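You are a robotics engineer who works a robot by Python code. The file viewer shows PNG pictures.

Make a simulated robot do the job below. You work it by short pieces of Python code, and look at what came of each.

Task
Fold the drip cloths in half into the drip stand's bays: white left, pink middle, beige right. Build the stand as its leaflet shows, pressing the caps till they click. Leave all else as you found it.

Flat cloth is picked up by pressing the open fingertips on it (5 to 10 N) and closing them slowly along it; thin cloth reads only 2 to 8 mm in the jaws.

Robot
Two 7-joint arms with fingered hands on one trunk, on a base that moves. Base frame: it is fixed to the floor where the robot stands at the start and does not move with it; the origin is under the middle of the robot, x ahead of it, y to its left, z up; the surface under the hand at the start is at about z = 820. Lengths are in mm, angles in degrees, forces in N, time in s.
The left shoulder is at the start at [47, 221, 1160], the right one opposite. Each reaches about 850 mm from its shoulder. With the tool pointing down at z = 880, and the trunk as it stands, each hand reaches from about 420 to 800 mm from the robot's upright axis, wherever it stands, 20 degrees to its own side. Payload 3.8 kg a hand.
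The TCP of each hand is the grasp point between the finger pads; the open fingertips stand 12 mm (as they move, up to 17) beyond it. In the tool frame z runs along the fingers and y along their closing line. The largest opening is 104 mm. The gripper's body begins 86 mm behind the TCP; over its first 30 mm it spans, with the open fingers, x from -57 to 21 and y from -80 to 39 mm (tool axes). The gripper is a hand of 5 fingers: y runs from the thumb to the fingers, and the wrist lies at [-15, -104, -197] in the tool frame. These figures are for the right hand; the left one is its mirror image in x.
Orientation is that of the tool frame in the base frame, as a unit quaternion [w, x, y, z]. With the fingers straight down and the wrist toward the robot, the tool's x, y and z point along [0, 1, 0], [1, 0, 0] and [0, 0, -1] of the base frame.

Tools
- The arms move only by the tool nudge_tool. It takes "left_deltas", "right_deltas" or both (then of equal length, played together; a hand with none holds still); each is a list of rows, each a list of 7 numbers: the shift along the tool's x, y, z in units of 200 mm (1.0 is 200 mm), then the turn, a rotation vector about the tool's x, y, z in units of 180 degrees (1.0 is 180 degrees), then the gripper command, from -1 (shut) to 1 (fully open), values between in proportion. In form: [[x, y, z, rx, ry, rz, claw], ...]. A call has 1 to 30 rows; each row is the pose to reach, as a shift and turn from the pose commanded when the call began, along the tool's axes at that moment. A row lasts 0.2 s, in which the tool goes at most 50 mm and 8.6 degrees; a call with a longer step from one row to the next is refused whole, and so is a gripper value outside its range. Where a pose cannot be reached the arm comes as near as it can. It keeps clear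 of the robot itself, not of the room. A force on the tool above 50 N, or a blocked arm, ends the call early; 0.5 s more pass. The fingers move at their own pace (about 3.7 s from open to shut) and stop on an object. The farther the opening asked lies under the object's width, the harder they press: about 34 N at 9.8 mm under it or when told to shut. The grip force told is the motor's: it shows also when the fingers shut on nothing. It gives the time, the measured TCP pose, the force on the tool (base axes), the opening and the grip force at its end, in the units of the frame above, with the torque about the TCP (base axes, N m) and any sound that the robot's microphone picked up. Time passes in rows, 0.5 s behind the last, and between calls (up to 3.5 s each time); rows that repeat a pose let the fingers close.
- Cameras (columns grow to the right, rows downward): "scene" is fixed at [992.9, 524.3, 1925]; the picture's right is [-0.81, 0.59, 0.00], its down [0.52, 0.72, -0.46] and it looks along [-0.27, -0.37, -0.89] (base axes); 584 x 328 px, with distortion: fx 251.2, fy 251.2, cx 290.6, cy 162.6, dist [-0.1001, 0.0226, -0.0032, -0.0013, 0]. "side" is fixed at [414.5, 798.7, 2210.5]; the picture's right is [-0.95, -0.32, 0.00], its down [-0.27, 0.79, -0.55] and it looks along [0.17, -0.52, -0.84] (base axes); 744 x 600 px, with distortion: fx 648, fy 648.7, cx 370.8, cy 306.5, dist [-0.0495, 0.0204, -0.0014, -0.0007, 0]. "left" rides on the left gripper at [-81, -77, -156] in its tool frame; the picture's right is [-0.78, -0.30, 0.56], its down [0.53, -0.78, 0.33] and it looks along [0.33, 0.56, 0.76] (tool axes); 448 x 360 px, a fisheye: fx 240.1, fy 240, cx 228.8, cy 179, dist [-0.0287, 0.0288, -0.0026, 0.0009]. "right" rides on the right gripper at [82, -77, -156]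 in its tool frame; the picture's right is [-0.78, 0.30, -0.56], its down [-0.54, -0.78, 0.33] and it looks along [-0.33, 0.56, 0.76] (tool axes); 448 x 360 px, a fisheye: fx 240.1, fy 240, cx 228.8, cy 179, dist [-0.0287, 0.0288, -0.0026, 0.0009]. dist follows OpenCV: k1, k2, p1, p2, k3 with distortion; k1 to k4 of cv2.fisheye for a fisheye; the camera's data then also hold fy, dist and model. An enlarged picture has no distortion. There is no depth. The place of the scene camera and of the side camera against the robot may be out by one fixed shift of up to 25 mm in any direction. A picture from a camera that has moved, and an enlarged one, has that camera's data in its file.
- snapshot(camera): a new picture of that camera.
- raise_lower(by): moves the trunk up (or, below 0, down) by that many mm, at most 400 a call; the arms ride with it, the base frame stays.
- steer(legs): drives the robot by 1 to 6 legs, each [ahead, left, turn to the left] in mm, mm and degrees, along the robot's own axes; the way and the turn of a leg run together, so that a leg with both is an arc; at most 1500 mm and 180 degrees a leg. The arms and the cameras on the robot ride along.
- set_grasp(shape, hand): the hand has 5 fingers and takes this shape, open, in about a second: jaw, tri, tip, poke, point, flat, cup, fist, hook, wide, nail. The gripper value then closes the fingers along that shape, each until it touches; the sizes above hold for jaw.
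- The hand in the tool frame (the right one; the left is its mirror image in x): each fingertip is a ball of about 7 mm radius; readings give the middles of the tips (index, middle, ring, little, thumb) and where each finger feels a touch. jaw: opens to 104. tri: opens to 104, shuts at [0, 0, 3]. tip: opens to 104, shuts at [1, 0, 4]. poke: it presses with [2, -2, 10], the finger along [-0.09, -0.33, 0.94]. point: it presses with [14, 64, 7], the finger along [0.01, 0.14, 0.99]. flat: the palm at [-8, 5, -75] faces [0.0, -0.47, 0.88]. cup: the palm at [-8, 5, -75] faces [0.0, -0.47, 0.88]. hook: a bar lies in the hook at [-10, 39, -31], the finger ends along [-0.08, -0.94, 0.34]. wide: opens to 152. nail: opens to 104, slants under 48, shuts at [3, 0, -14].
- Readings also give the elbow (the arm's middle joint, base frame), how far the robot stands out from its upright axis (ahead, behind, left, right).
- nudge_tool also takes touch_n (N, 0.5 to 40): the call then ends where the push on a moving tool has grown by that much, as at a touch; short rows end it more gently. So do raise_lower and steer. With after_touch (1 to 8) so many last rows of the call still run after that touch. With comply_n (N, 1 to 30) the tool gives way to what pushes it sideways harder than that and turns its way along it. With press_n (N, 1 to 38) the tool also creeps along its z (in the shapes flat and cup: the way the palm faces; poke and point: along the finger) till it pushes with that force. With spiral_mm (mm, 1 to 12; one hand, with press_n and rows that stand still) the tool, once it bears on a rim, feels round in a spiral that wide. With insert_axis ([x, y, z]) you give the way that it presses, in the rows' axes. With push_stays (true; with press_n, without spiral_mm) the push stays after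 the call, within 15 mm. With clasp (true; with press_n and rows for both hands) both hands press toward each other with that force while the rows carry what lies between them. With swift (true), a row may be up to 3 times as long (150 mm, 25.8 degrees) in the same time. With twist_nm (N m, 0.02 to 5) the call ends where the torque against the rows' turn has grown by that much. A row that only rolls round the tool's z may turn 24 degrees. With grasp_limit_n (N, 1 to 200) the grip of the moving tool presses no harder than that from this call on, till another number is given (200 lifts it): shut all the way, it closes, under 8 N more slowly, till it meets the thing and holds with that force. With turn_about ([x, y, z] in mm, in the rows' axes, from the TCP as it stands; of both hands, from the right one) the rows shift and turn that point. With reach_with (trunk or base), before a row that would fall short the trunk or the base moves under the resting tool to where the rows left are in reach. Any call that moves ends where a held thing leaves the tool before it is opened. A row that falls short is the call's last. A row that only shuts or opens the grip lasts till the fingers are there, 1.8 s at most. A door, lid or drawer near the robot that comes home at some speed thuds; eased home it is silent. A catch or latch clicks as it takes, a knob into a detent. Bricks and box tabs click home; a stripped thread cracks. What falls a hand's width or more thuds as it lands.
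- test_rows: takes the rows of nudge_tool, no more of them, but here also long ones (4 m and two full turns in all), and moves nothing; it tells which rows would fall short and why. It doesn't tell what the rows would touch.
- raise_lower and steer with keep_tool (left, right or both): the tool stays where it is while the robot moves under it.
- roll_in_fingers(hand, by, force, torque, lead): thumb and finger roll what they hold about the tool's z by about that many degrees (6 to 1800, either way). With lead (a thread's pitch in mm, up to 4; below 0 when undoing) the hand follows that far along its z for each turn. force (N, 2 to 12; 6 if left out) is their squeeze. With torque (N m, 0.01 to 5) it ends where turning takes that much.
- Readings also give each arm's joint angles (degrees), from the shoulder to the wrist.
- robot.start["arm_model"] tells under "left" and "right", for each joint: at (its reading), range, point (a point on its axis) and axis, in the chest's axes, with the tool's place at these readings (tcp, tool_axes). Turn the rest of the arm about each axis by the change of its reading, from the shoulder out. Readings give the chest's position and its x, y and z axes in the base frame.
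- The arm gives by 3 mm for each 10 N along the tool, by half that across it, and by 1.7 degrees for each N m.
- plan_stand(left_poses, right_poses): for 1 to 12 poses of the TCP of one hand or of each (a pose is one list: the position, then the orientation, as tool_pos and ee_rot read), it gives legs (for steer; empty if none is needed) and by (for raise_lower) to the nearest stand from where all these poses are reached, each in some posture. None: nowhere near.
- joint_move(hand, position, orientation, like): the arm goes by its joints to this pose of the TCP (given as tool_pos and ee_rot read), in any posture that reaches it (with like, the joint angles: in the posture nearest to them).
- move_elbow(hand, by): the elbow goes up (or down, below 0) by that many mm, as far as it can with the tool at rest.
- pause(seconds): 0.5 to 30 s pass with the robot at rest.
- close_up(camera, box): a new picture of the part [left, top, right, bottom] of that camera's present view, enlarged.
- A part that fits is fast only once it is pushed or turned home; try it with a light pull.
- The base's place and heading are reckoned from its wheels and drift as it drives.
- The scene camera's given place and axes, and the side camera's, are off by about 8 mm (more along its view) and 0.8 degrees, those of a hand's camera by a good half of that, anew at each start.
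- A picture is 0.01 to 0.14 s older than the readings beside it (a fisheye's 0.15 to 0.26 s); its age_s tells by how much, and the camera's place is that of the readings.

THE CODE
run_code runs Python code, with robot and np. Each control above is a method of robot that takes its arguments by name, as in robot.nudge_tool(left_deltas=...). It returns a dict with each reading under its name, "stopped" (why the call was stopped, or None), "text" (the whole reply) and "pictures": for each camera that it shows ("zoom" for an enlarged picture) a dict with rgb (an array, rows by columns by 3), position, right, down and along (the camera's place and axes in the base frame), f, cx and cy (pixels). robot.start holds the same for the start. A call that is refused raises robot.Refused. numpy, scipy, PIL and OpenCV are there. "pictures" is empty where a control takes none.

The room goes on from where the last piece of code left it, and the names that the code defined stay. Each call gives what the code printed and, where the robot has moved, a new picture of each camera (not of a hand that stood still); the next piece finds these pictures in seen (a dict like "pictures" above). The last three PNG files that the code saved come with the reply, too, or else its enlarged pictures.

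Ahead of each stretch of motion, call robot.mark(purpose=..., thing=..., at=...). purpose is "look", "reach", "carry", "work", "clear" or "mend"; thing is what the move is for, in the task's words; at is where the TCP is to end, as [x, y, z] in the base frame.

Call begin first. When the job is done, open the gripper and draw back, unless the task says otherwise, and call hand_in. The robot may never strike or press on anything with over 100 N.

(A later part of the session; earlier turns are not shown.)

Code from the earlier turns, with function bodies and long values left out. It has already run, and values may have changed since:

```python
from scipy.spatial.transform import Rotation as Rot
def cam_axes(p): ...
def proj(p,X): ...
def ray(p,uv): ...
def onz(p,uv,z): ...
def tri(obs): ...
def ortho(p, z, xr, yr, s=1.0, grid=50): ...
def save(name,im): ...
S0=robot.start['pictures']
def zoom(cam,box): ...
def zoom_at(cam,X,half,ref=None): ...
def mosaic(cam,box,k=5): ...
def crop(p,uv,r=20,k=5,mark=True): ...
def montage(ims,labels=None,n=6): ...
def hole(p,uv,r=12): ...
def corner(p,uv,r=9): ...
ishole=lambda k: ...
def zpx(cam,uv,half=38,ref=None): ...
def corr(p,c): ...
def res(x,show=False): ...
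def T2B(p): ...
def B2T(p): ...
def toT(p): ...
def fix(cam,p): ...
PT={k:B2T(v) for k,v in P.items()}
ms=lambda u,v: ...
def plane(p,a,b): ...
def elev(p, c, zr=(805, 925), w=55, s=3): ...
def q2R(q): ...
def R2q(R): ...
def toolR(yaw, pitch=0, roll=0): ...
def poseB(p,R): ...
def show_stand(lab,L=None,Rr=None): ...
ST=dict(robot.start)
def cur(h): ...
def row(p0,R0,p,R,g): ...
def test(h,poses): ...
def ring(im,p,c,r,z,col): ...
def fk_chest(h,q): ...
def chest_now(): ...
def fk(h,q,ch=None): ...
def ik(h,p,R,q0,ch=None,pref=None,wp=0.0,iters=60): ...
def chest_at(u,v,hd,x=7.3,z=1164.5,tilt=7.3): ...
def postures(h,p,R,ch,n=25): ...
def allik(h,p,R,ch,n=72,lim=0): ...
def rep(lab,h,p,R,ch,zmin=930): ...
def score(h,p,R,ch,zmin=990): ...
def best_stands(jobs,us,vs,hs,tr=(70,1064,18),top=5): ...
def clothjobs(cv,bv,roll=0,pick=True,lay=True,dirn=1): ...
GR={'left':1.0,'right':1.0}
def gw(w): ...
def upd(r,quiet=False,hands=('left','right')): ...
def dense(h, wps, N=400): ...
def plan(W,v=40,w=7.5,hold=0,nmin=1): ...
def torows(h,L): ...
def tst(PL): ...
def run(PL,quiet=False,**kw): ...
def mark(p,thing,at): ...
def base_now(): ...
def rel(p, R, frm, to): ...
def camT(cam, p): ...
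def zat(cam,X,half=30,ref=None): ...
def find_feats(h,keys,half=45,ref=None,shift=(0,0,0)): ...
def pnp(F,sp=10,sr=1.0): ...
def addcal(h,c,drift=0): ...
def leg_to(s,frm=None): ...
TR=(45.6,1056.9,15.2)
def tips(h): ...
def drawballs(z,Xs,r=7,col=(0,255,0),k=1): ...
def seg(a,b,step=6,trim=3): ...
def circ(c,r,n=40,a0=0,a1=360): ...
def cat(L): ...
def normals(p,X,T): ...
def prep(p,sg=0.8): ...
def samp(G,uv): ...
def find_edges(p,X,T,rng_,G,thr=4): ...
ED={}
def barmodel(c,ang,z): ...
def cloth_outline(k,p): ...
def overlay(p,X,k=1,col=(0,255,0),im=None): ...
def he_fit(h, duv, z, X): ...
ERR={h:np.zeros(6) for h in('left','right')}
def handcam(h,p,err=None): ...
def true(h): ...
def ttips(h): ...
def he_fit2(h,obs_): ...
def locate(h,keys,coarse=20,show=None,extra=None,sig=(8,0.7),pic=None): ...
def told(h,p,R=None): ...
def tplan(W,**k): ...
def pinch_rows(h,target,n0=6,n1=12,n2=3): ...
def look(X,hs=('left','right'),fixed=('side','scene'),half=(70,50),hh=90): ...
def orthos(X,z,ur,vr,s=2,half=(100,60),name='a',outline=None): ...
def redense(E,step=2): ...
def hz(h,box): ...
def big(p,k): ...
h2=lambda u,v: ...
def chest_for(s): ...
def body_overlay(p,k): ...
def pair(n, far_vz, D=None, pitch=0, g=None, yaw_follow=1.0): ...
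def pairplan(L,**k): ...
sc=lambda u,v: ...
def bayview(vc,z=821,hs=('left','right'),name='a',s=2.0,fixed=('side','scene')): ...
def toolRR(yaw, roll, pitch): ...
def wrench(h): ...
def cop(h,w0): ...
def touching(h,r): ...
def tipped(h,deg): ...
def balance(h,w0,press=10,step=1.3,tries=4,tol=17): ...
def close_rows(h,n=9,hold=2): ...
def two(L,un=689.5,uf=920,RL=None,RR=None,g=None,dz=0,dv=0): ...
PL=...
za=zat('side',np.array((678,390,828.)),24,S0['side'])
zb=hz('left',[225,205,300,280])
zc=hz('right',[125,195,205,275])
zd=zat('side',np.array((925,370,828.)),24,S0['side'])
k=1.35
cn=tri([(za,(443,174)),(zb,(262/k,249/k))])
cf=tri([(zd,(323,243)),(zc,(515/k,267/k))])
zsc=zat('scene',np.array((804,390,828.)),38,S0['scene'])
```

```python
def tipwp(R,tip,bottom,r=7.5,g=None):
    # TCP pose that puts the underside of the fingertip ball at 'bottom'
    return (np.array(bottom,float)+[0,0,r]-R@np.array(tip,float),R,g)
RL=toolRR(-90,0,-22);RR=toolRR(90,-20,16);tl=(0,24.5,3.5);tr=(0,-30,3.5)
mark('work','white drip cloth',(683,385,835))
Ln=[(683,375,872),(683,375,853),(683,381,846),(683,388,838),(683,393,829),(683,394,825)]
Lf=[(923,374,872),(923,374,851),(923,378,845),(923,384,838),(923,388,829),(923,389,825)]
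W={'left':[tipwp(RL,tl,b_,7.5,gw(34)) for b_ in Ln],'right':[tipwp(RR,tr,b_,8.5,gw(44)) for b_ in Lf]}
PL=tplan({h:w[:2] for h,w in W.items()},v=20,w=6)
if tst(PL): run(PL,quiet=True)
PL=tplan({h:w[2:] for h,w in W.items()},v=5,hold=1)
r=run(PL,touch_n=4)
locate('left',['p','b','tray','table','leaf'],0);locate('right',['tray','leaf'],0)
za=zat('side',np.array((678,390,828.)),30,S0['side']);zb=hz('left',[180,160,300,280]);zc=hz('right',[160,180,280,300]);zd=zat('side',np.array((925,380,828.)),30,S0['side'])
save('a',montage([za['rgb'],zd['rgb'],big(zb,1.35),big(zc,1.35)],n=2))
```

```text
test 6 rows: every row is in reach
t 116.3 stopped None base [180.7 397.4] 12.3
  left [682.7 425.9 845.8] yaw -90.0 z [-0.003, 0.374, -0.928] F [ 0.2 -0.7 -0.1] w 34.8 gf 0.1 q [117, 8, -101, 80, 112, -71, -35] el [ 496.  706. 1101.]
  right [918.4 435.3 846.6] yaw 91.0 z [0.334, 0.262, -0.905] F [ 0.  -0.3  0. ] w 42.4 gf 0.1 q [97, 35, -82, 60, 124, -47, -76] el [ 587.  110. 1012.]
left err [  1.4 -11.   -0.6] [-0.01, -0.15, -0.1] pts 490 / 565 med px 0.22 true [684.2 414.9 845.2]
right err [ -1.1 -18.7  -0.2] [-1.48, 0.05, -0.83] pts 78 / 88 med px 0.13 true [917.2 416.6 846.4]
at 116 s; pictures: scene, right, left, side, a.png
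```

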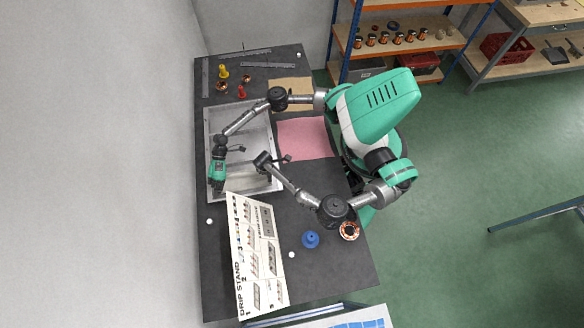

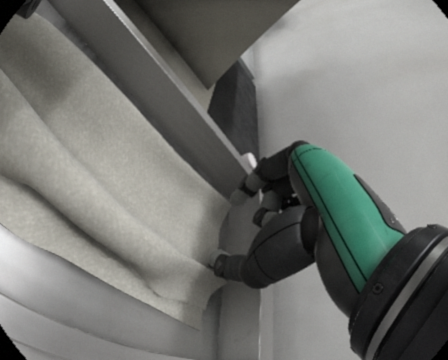

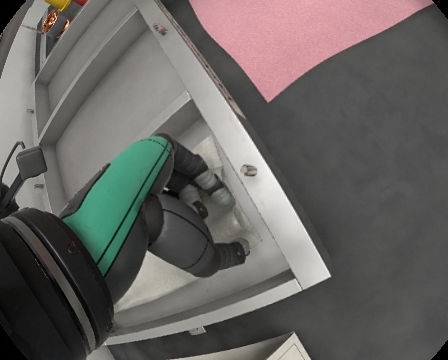

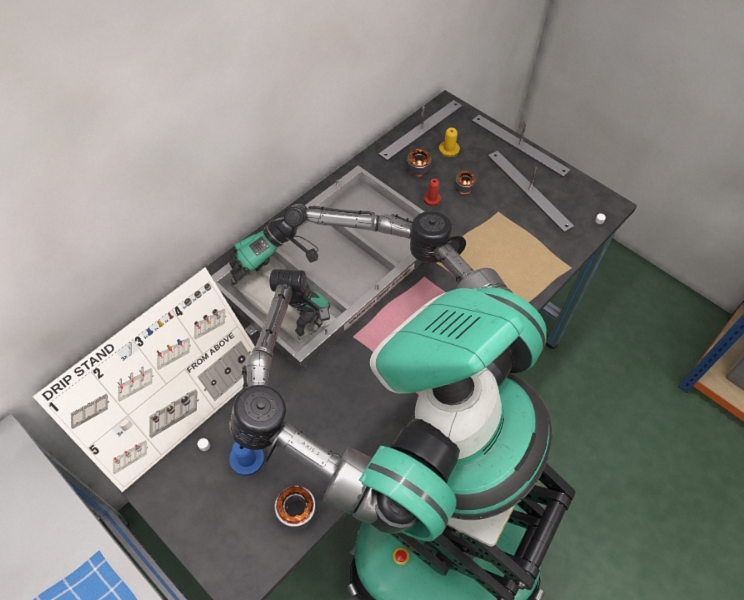

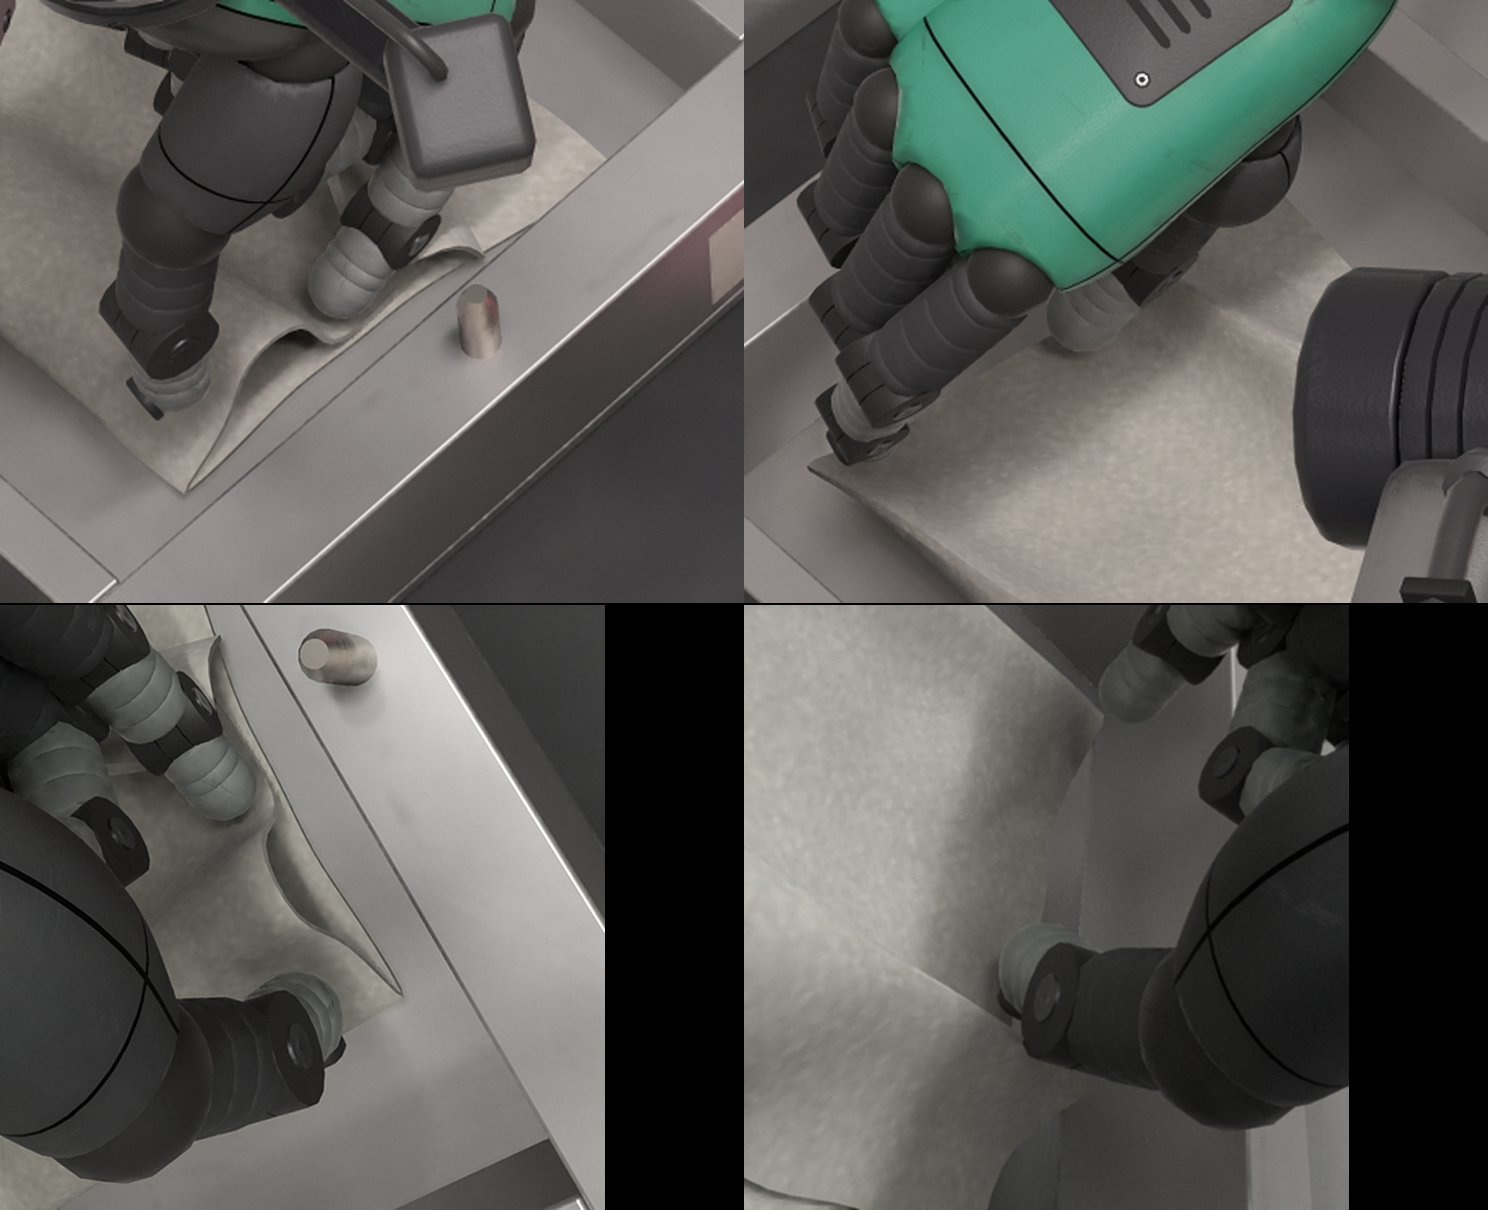

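```python
ERR['right']=np.array([1.5,-18.3,-1,0,0.1,-1.0])
W={'left':[tipwp(RL,tl,b_,7.5,gw(34)) for b_ in[(683,378,824),(683,360,824)]],'right':[tipwp(RR,tr,b_,8.5,gw(44)) for b_ in[(923,375,824),(923,360,824)]]}
PL=tplan(W,v=5,hold=1);r=run(PL,touch_n=5)
za=zat('side',np.array((678,380,828.)),30,S0['side']);zb=hz('left',[170,130,290,250]);zc=hz('right',[160,200,280,320]);zd=zat('side',np.array((925,370,828.)),30,S0['side'])
save('a',montage([za['rgb'],zd['rgb'],big(zb,1.35),big(zc,1.35)],n=2))
mark('clear','white drip cloth',(660,330,915))
PL=tplan({'left':[(true('left')[0]+[0,4,35],None,None),((672,372,915),toolR(-90),gw(34))],'right':[(true('right')[0]+[0,4,35],None,None),((900,372,915),toolR(90,0,-25),gw(34))]},v=22,w=6,hold=1)
run(PL)
locate('left',['p','b','tray','table','leaf'],3);locate('right',['tray','leaf'],3)
bayview(393.5,z=824,name='b')
za=zat('side',np.array((678,390,828.)),24,S0['side']);zb=hz('left',[225,205,300,280]);zc=hz('right',[125,195,205,275]);zd=zat('side',np.array((925,370,828.)),24,S0['side'])
save('c',montage([za['rgb'],zd['rgb'],big(zb,1.35),big(zc,1.35)],n=2))
```

```text
t 118.3 stopped None base [180.7 397.4] 12.3
  left [681.5 392.3 844.6] yaw -90.1 z [-0.003, 0.375, -0.927] F [ 0.1  0.4 -0.5] w 34.8 gf 0.0 q [116, 3, -100, 76, 112, -71, -33] el [ 502.  679. 1097.]
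  right [920.6 405.7 845. ] yaw 90.7 z [0.336, 0.267, -0.903] F [ 0.4 -0.3 -0.3] w 42.4 gf 0.0 q [95, 39, -80, 61, 125, -48, -78] el [ 581.   93. 1008.]
t 120.2 stopped None base [180.7 397.4] 12.3
  left [671.  383.2 916.6] yaw -89.8 z [0.001, 0.006, -1.0] F [-0.  -0.1  0. ] w 34.8 gf 0.0 q [114, 17, -89, 86, 119, -63, -37] el [ 484.  746. 1088.]
  right [898.5 389.9 915.7] yaw 91.2 z [0.43, 0.004, -0.903] F [ 0.9  0.2 -0.7] w 32.5 gf 0.0 q [112, 42, -91, 75, 108, -53, -60] el [ 575.   78. 1072.]
left err [  0.5 -10.4  -1.2] [0.11, -0.05, -0.25] pts 601 / 641 med px 0.2 true [671.5 372.8 915.4]
right err [  2.7 -16.8  -1. ] [0.41, 0.43, -1.11] pts 221 / 224 med px 0.17 true [901.2 373.1 914.7]
at 120 s; pictures: scene, right, left, side, a.png, b.png, c.png
```

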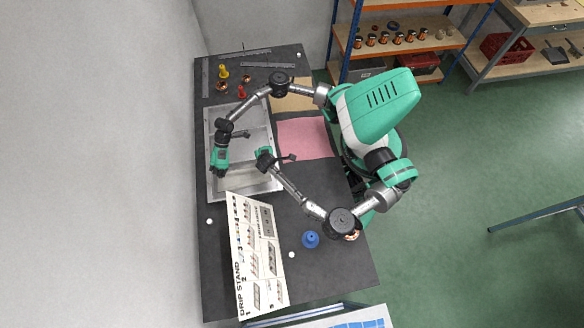

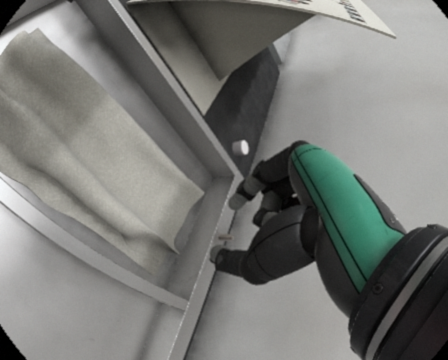

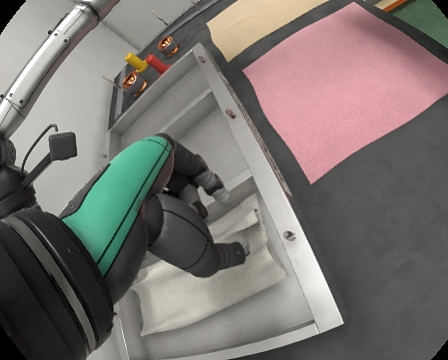

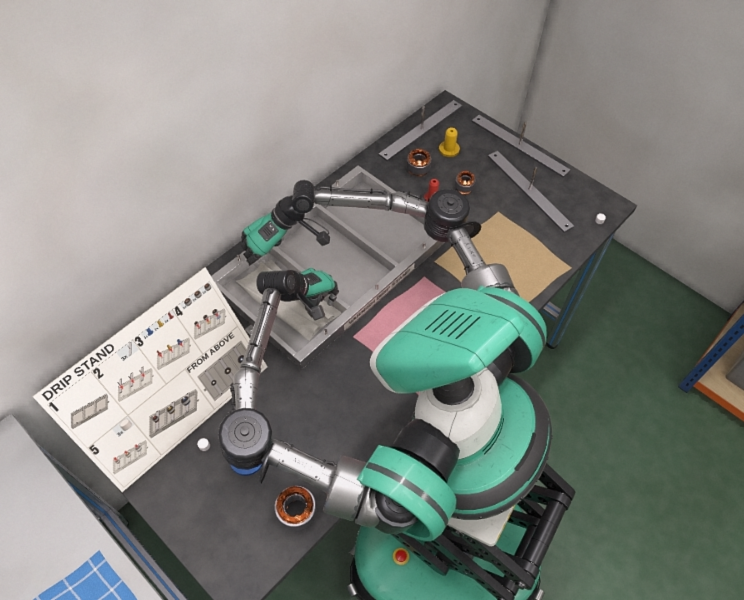

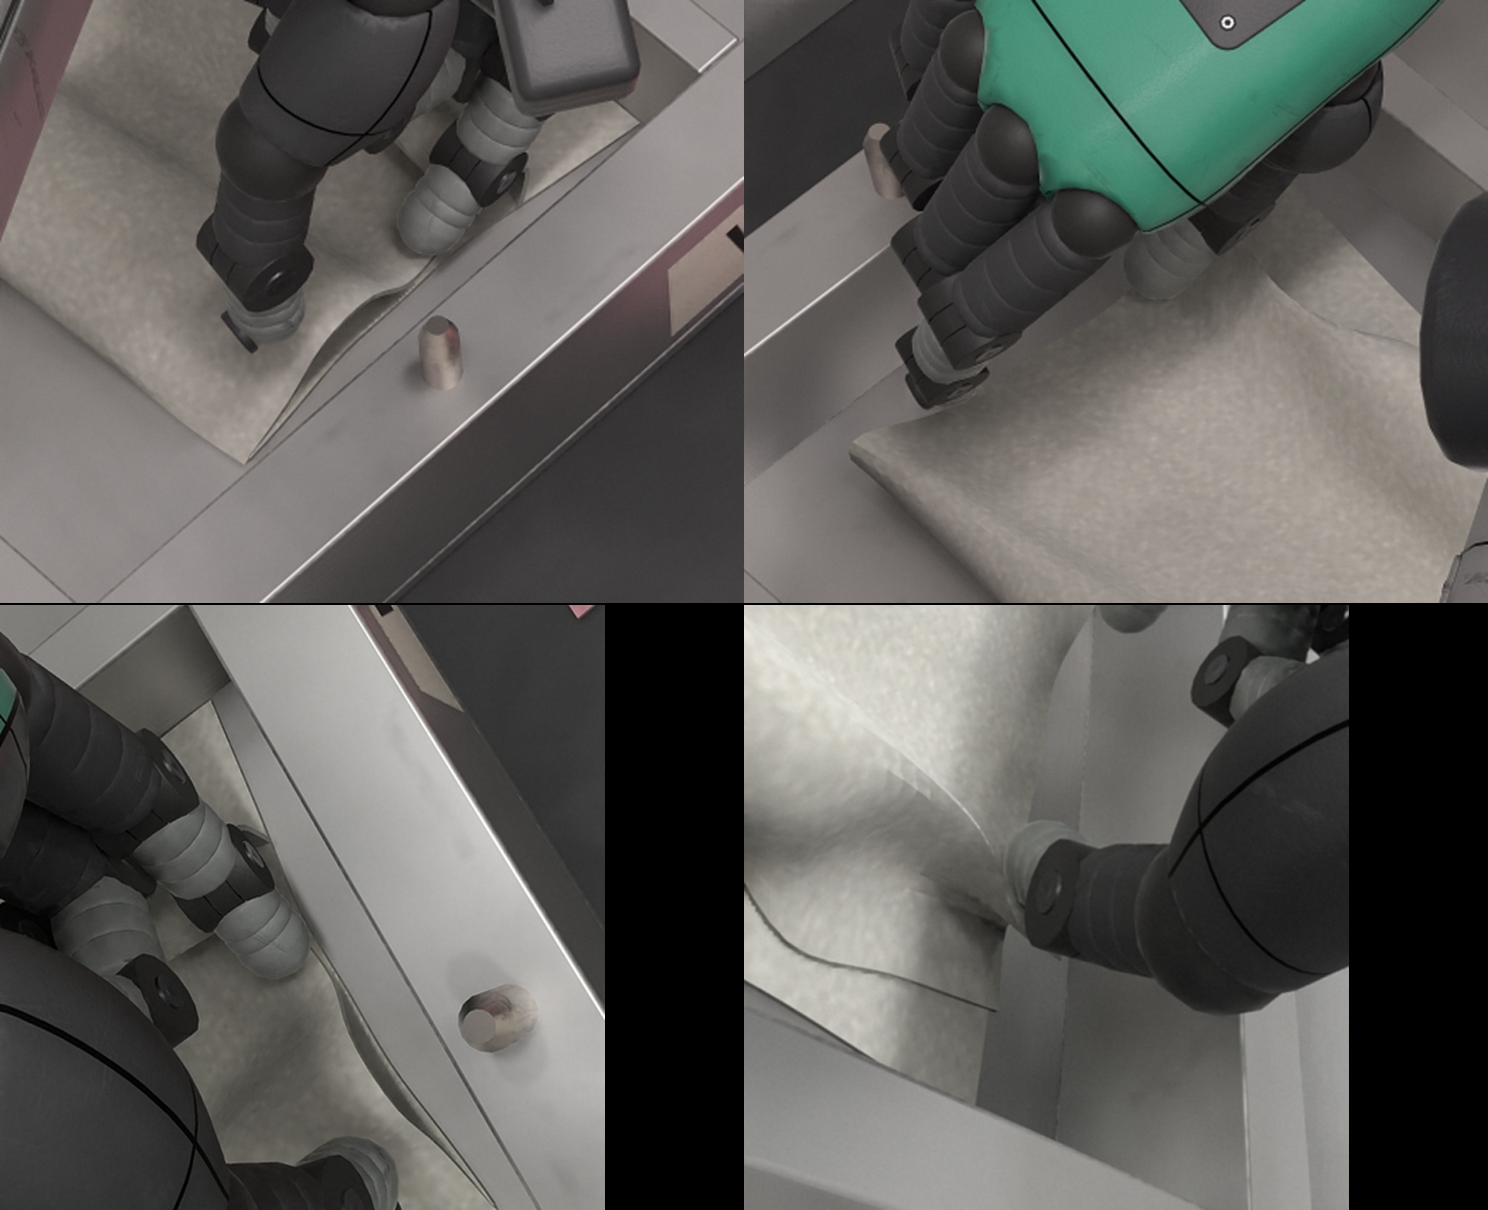

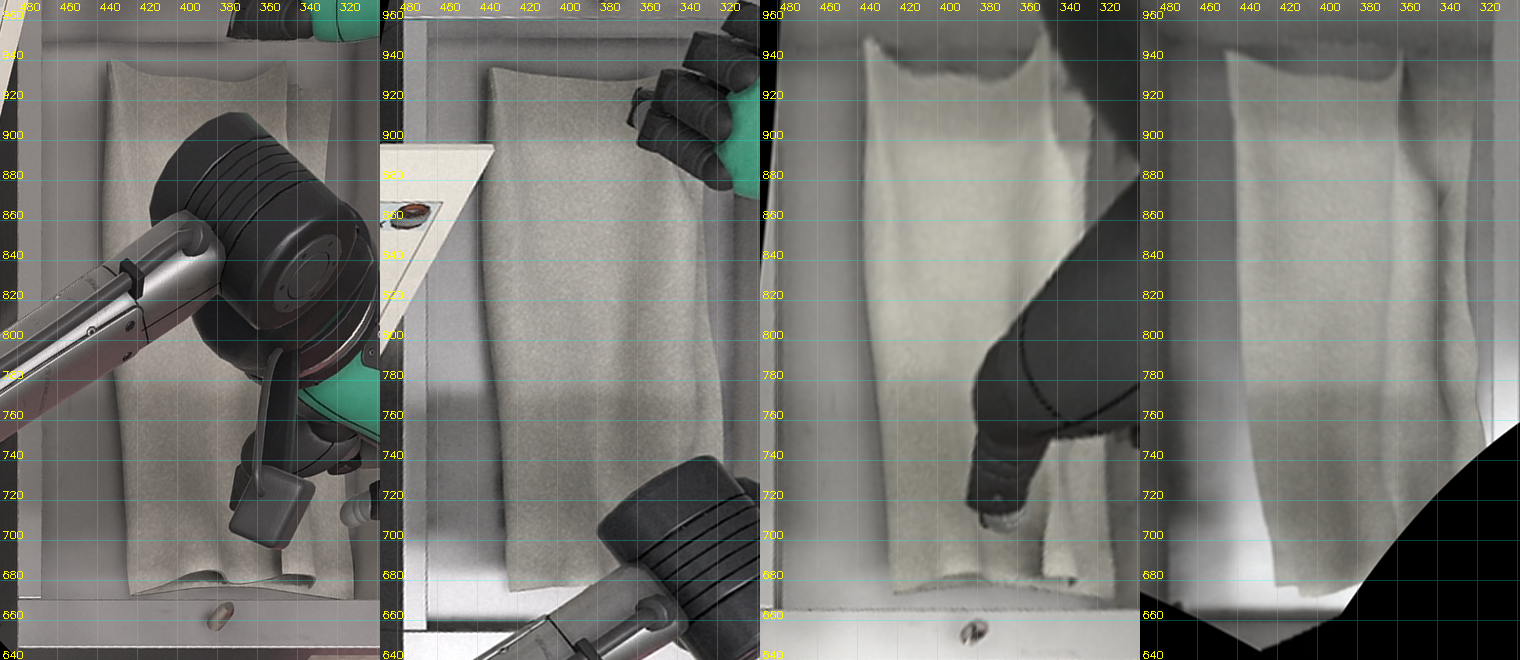

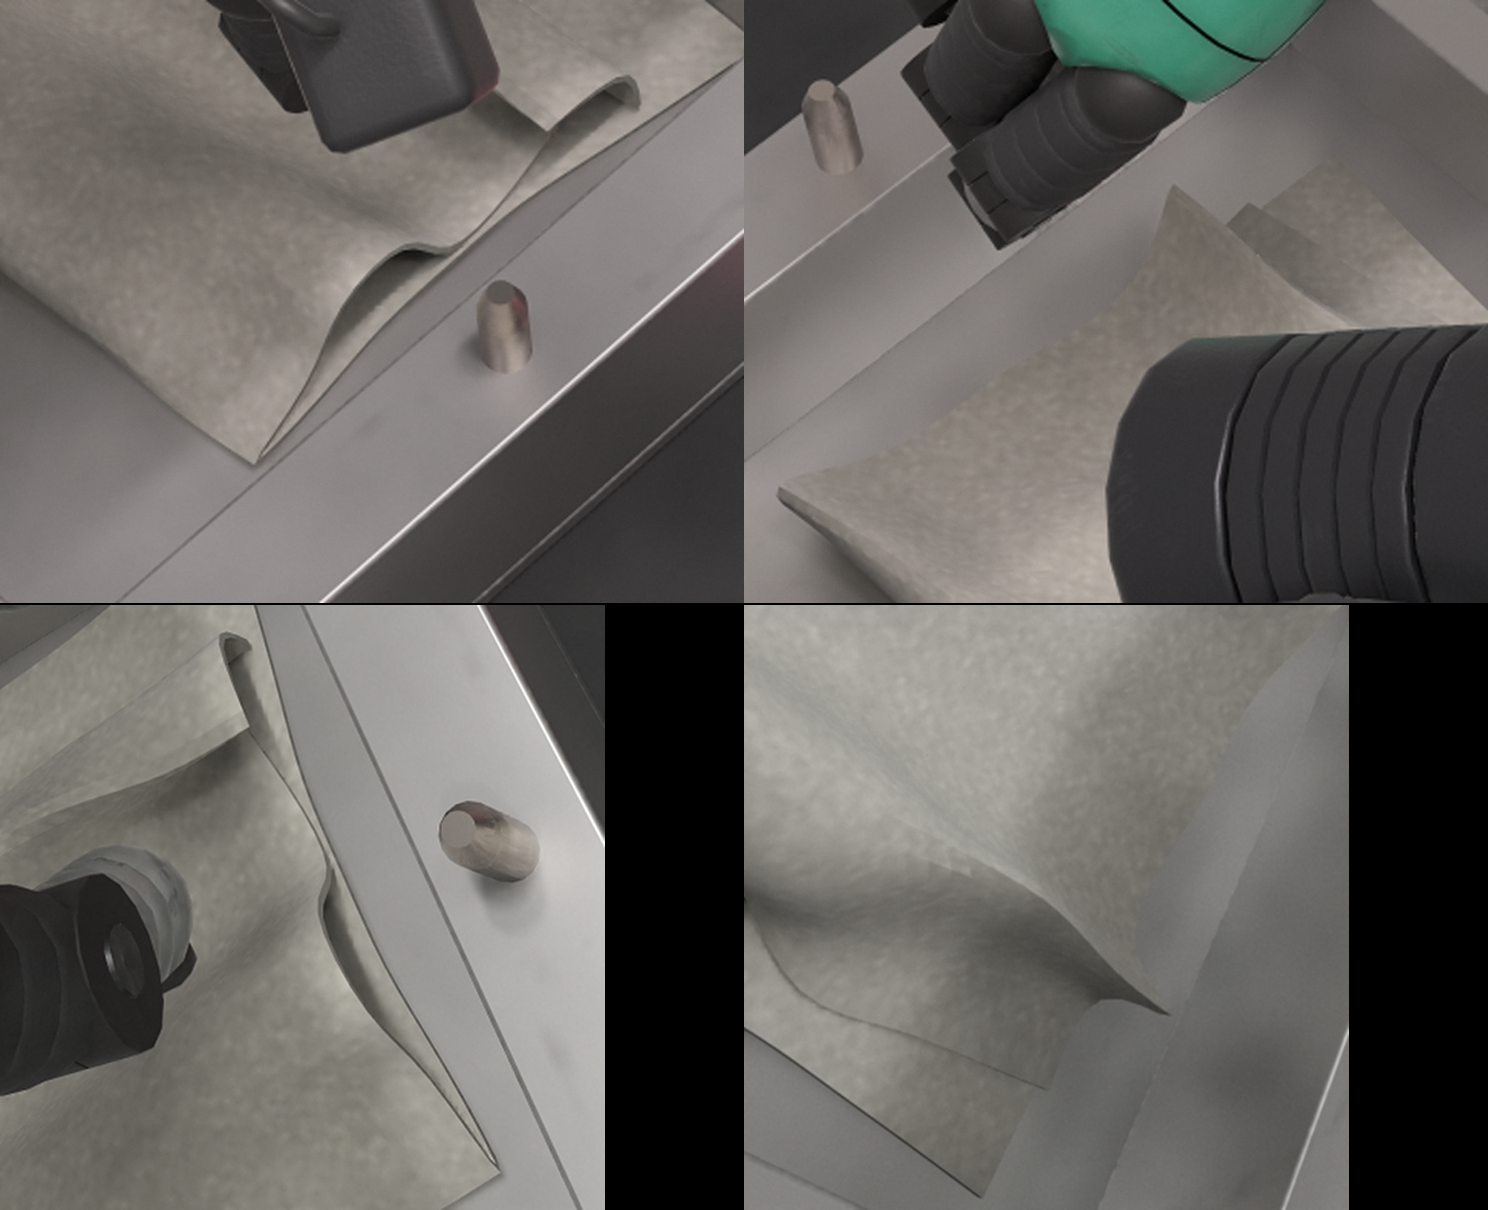

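```python
def corner_pinches(k,w=30,edge=11,side=11):
    X=ED[k][0];NR,FR=PT[k+'NR'],PT[k+'FR'];e=(FR-NR)[:2];e/=np.linalg.norm(e);n=np.array([-e[1],e[0]]);a=(X[:,:2]-NR[:2])@e;b=(X[:,:2]-NR[:2])@n;L=np.linalg.norm((FR-NR)[:2])
    m=(b>6)&(b<edge+w+20);an=a[m&(a<60)].max()+side-2;af=a[m&(a>L-60)].min()-side+2;out=[]
    for aa in(an,af):
        m=(np.abs(a-aa)<10)&(b<8)&(a>4)&(a<L-4);bb=(np.median(b[m]) if m.any() else 0)+edge+(w+14)/2;out.append(NR[:2]+aa*e+bb*n)
    return out[0],out[1],np.degrees(np.arctan2(e[1],e[0]))
pn,pf,ang=corner_pinches('p');print(pn,pf,ang,np.linalg.norm(pn-pf));print(corner_pinches('b'))
def pickjobs(pn,pf,ang): return [('left',(*pn,z),toolR(-90+ang)) for z in(830,1090)]+[('right',(*pf,z),toolR(90+ang,0,-25)) for z in(830,1090)]
best_stands(pickjobs(pn,pf,ang),(0,30,60),range(60,300,40),(12,),TR)
def layjobs(ve): return [('left',(687,ve,1090),toolR(-90)),('left',(687,ve+146,900),toolR(-90)),('left',(687,ve+40,830),toolR(-90)),('right',(921,ve,1090),toolR(90,0,-25)),('right',(921,ve+146,900),toolR(90,0,-25)),('right',(921,ve+40,830),toolR(90,0,-25))]
best_stands(layjobs(150),(183,),range(120,300,20),(12,),TR)
```

```text
[351.3 122.8] [589.  111.6] -2.5083846635986378 237.8996795669116
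(array([ 348.7, -183. ]), array([ 585.3, -202.2]), np.float64(-4.540872345009581))
   30 (0, 220, 12, array([34., 32., 30., 40.]))
   29 (0, 180, 12, array([29., 38., 30., 39.]))
   25 (0, 260, 12, array([28., 25., 31., 32.]))
   25 (0, 140, 12, array([25., 34., 31., 38.]))
   24 (30, 260, 12, array([29., 27., 24., 31.]))
   16 (183, 240, 12, array([18., 42., 33., 16., 28., 38.]))
   16 (183, 220, 12, array([21., 42., 36., 16., 25., 37.]))
   15 (183, 200, 12, array([25., 44., 39., 15., 22., 35.]))
   14 (183, 180, 12, array([28., 46., 42., 14., 19., 33.]))
   14 (183, 260, 12, array([14., 43., 29., 16., 31., 38.]))
at 120 s; pictures: none, as the robot has not moved
```

```python
mark('reach','pink drip cloth',(*pn,828))
r=upd(robot.steer(legs=[leg_to((10,218,12))]))
locate('left',['p','b','tray','table'],12);locate('right',['p','tray','leaf','table'],12)
RLp=toolRR(-90+ang,0,-0.4);RRp=toolRR(90+ang,-25,0.1)
def above(p,R,zc,d): return np.array([p[0],p[1],zc])-R[:,2]*(3.5+d)   # tips' middles over p at height zc, d back along the fingers
PL=tplan({'left':[(above(pn,RLp,824,60)+[25,0,0],RLp,gw(30)),(above(pn,RLp,824,12),RLp,gw(30))],'right':[(above(pf,RRp,824,70)+[25,0,8],RRp,gw(30)),(above(pf,RRp,824,12),RRp,gw(30))]},v=30,hold=1)
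if tst(PL): run(PL)
a=locate('left',['p','b','tray','table'],4);b=locate('right',['p','tray','table'],4);save('a',montage([a,b],n=2))
def landing(h,zc=817,box=None):
    z=handcam(h,zoom(h,box or ([170,150,300,280] if h=='left' else [160,160,290,290])));T_=ttips(h)[[0,4]];im=drawballs(z,T_,k=1.6);d=true(h)[1][:,2]
    T2=T_+np.outer((zc+7.5-T_[:,2])/d[2],d);T2[:,2]=zc;overlay(z,T2,1.6,(255,0,0),im);return im
save('b',montage([landing('left'),landing('right')],n=2))
```

```text
t 122.8 stopped None base [ 10.5 218.8] 12.1
  left [498.8 205.4 915.6] yaw -89.8 z [0.001, 0.006, -1.0] F [ 0.1  0.4 -0.1] w 34.8 gf 0.0 q [114, 17, -89, 86, 119, -63, -37] el [ 312.  568. 1088.]
  right [726.5 213.1 916.1] yaw 91.2 z [0.429, 0.006, -0.903] F [ 0.4  0.4 -0.5] w 32.9 gf 0.0 q [112, 42, -91, 75, 108, -53, -60] el [ 403. -100. 1072.]
left err [ -2.7 -11.7  -0.7] [0.18, -0.29, -0.23] pts 260 / 285 med px 0.15 true [496.1 193.7 914.9]
right err [ -0.2 -18.8  -0.2] [0.15, 0.26, -0.97] pts 471 / 513 med px 0.19 true [726.3 194.2 915.9]
test 11 rows: every row is in reach
t 125.1 stopped None base [ 10.6 218.8] 12.1
  left [353.5 134.5 841. ] yaw -92.4 z [-0.009, 0.002, -1.0] F [ 0.4 -0.1  0.7] w 27.2 gf 0.1 q [115, 15, -99, 113, 103, -44, -11] el [ 316.  558. 1090.]
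  right [582.7 130.5 838.3] yaw 88.4 z [0.428, -0.009, -0.904] F [ 0.7  0.2 -0.4] w 29.4 gf 0.1 q [107, 75, -96, 118, 92, -42, -44] el [ 298. -224. 1046.]
left err [  2.7 -10.8  -4.4] [0.01, -0.1, -0.25] pts 175 / 187 med px 0.29 true [356.2 123.7 836.6]
right err [ -1.4 -15.9   2. ] [-0.2, -0.24, -1.11] pts 334 / 351 med px 0.4 true [581.3 114.6 840.3]
at 125 s; pictures: scene, right, left, side, a.png, b.png
```

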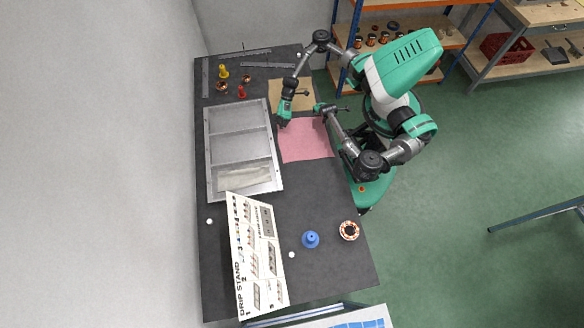

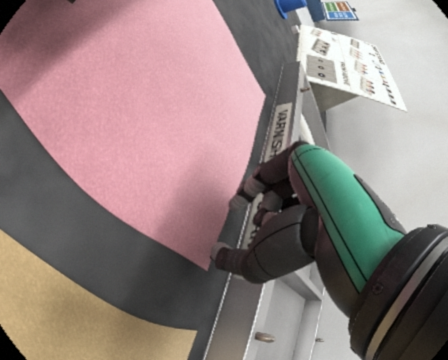

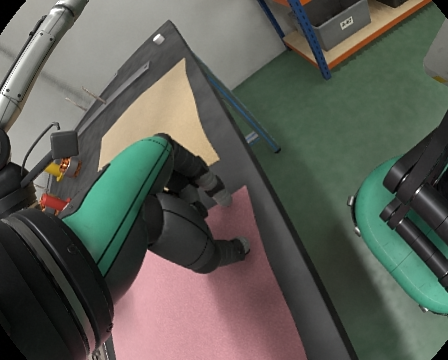

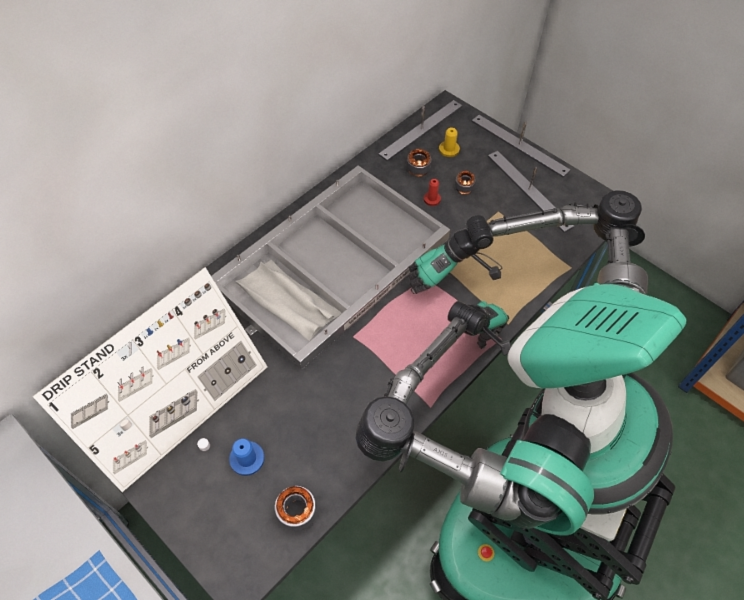

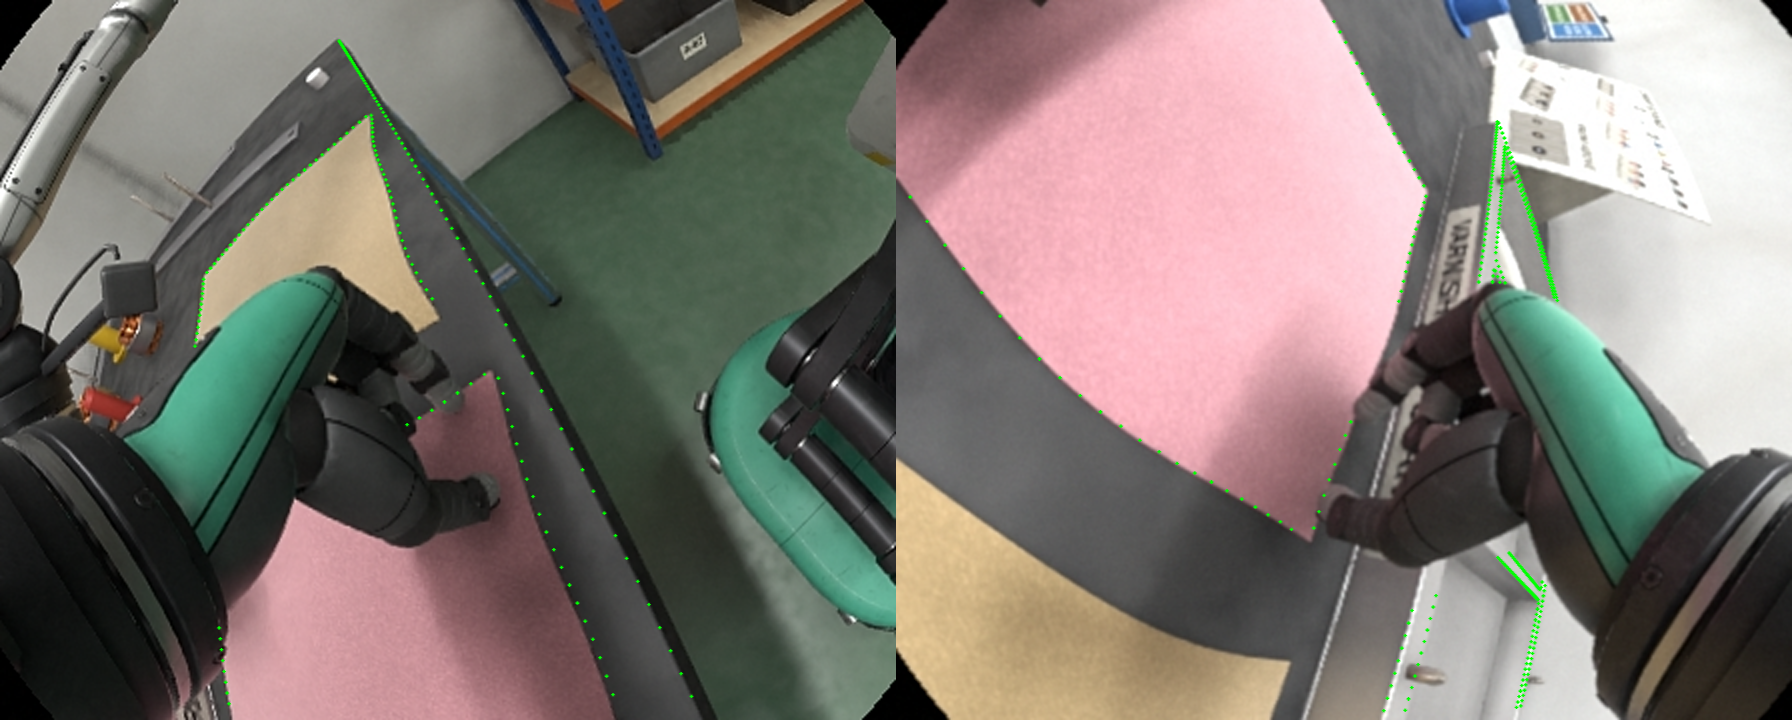

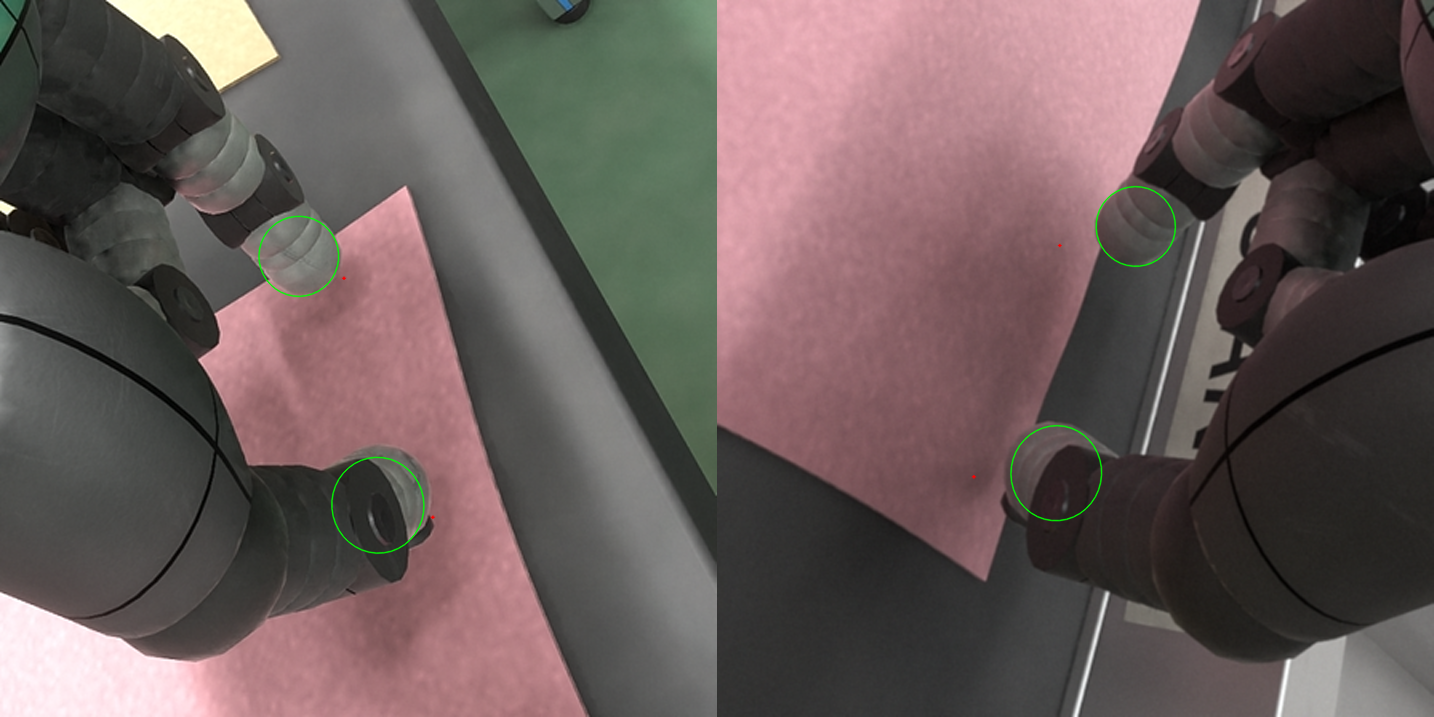

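```python
def pinch2(shift,press=10,tol=16):
    W0={h:wrench(h) for h in shift}
    PL={h:[(cur(h)[0]+shift[h],cur(h)[1],GR[h])]*9 for h in shift};r=run(PL,quiet=True,press_n=press,grasp_limit_n=12)
    step={h:1.1 for h in shift};last={h:0 for h in shift}
    for i in range(5):
        C={h:cop(h,W0[h]) for h in shift};print({h:np.round(c,1) for h,c in C.items()},{h:cur(h)[1][:,2].round(3).tolist() for h in shift})
        bad=[h for h in shift if abs(C[h][0])>tol or C[h][1]<6]
        if not bad: break
        if i==4: return False
        PL={}
        for h in bad:
            s=np.sign(C[h][0]) if abs(C[h][0])>tol else 0
            if last[h] and s and s!=last[h]: step[h]*=0.5
            last[h]=s or last[h];PL[h]=[(*tipped(h,s*step[h]),GR[h])]*4
        r=run(PL,quiet=True,press_n=press)
    r=run({h:close_rows(h,8,2) for h in shift},press_n=press,grasp_limit_n=12)
    for h in shift: print(h,np.array(ST[h+'_fingertips'])[[0,4]].tolist(),true(h)[0])
    return True
mark('work','pink drip cloth',(*pn,828))
pinch2({'left':np.array([-3.5,-1,-4]),'right':np.array([2.5,-2.5,-7])})
save('a',montage([big(zoom('left',[180,165,290,275]),1.6),big(zoom('right',[180,165,290,275]),1.6)],n=2))
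```

```text
{'left': array([4.1, 9.4]), 'right': array([4. , 9.4])} {'left': [-0.004, -0.001, -1.0], 'right': [0.432, -0.008, -0.902]}
t 130.0 stopped stopped in row 5 (right hand): the held thing left the tool; the commanded pose is now the measured one base [ 10.7 218.9] 12.1
  left [349.1 132.1 830.4] yaw -92.5 z [-0.004, -0.009, -1.0] F [-0.2 -0.5  0.5] w 11.2 gf 11.2 q [114, 14, -100, 114, 101, -43, -10] el [ 318.  558. 1083.]
  right [589.3 130.1 828.2] yaw 88.7 z [0.433, -0.005, -0.901] F [0.2 1.5 0.7] w 10.6 gf 12.1 q [105, 74, -96, 116, 92, -41, -45] el [ 302. -222. 1043.]
  >> stopped in row 5 (right hand): the held thing left the tool; the commanded pose is now the measured one
left [[-2.2, 5.1, 1.4], [-1.1, -4.8, -0.3]] [351.8 121.3 826. ]
right [[1.8, 5.5, 1.8], [0.6, -4.9, -0.4]] [587.8 114.3 830.2]
at 130 s; pictures: scene, right, left, side, a.png
```

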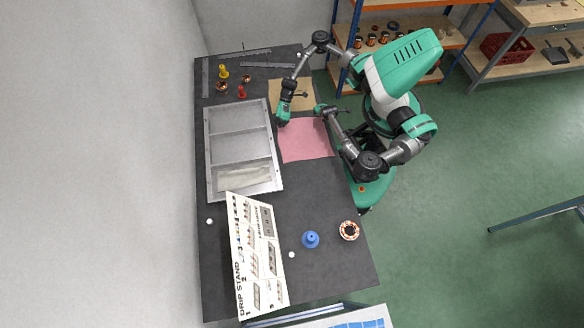

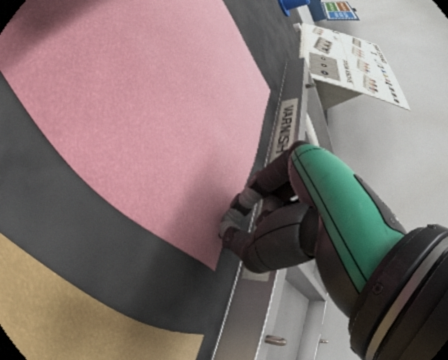

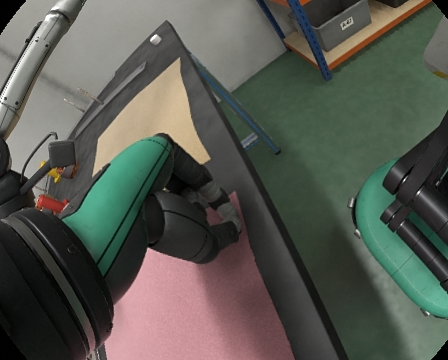

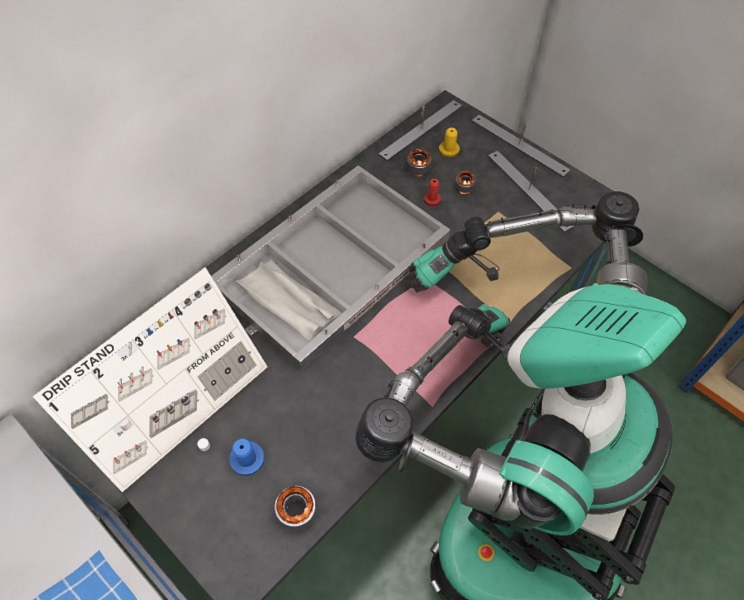

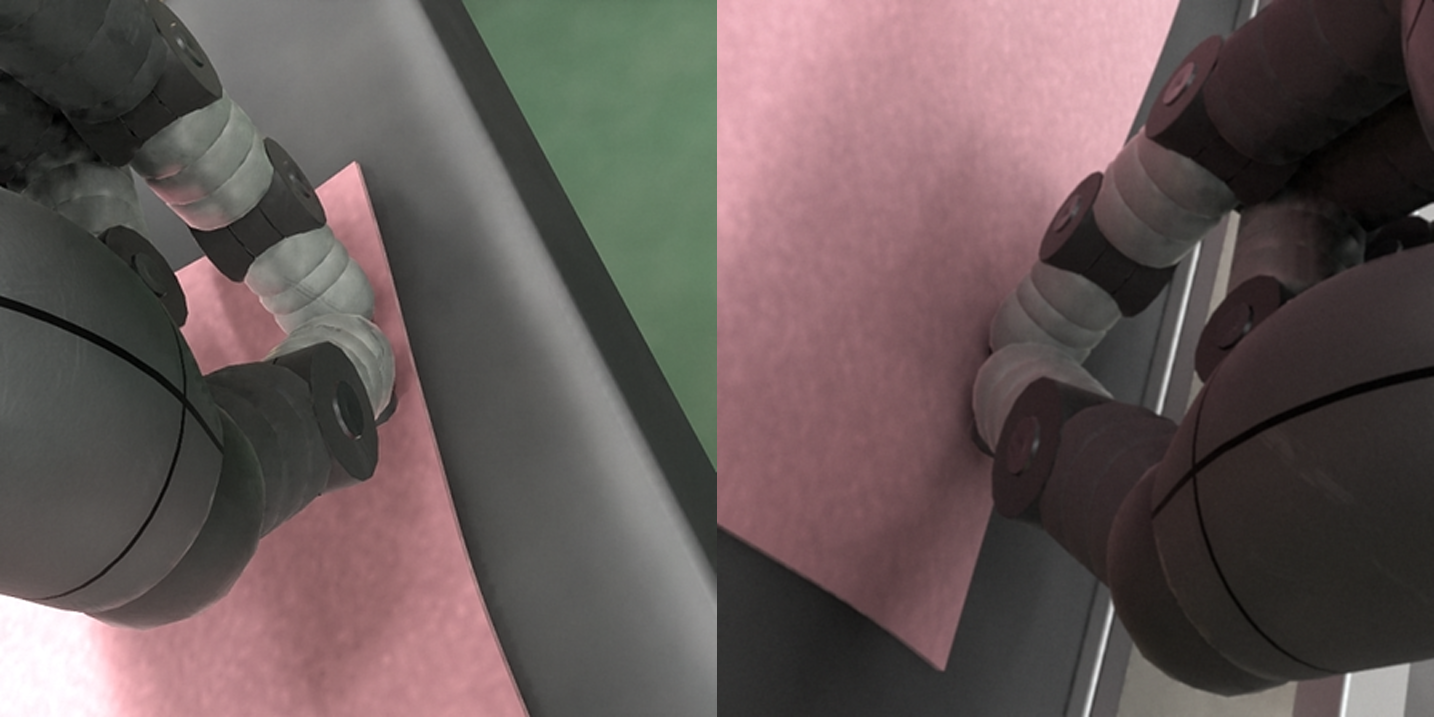

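```python
locate('left',['p','b','tray','table'],3);locate('right',['p','tray','table'],3)
pn,pf,ang=corner_pinches('p',w=62,edge=10,side=10);print(pn,pf,np.linalg.norm(pn-pf))
mark('mend','pink drip cloth',(*pn,828))
RLp=true('left')[1];RRp=true('right')[1];RLp=Rot.from_rotvec([0.006,0,0]).as_matrix()@RLp
zl=true('left')[0][2]-3.5;zr=true('right')[0][2]-3.2
GR['left']=GR['right']=gw(12)
PL=tplan({'left':[(true('left')[0]+[0,0,7],RLp,gw(16)),(above(pn,RLp,zl,8),RLp,gw(62))],'right':[(true('right')[0]+[-3,0,7],RRp,gw(16)),(above(pf,RRp,zr,8),RRp,gw(62))]},v=4,hold=3)
run(PL)
a=locate('left',['p','b','tray','table'],3);b=locate('right',['p','tray','table'],3)
save('b',montage([landing('left',box=[170,150,320,300]),landing('right',box=[140,160,290,310])],n=2))
```

```text
left err [  5.9  -1.2 -18.2] [-2.7, 0.43, -0.96] pts 159 / 178 med px 0.2 true [354.9 130.9 812.2]
right err [ -0.9 -15.5  -0.5] [-0.08, -0.19, -1.09] pts 325 / 355 med px 0.37 true [588.3 114.7 827.7]
[351.7 137.8] [590.6 126.5] 239.2055117663131
t 131.9 stopped None base [ 10.6 218.8] 12.1
  left [346.5 138.7 838.2] yaw -92.5 z [-0.006, 0.001, -1.0] F [-0.1 -0.4  0.1] w 61.4 gf 0.0 q [114, 16, -99, 115, 101, -44, -9] el [ 314.  564. 1087.]
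  right [587.1 141.6 834.1] yaw 88.5 z [0.432, -0.008, -0.902] F [ 0.5 -0.1 -0.5] w 58.7 gf 0.0 q [106, 72, -95, 117, 90, -42, -42] el [ 307. -218. 1044.]
left err [  6.1  -7.5 -19. ] [-2.27, -0.15, -0.89] pts 175 / 197 med px 0.32 true [352.5 131.2 819.2]
right err [ -1.6 -15.8  -0.3] [-0.21, -0.19, -1.15] pts 321 / 347 med px 0.35 true [585.6 125.8 833.8]
at 132 s; pictures: scene, right, left, side, b.png
```

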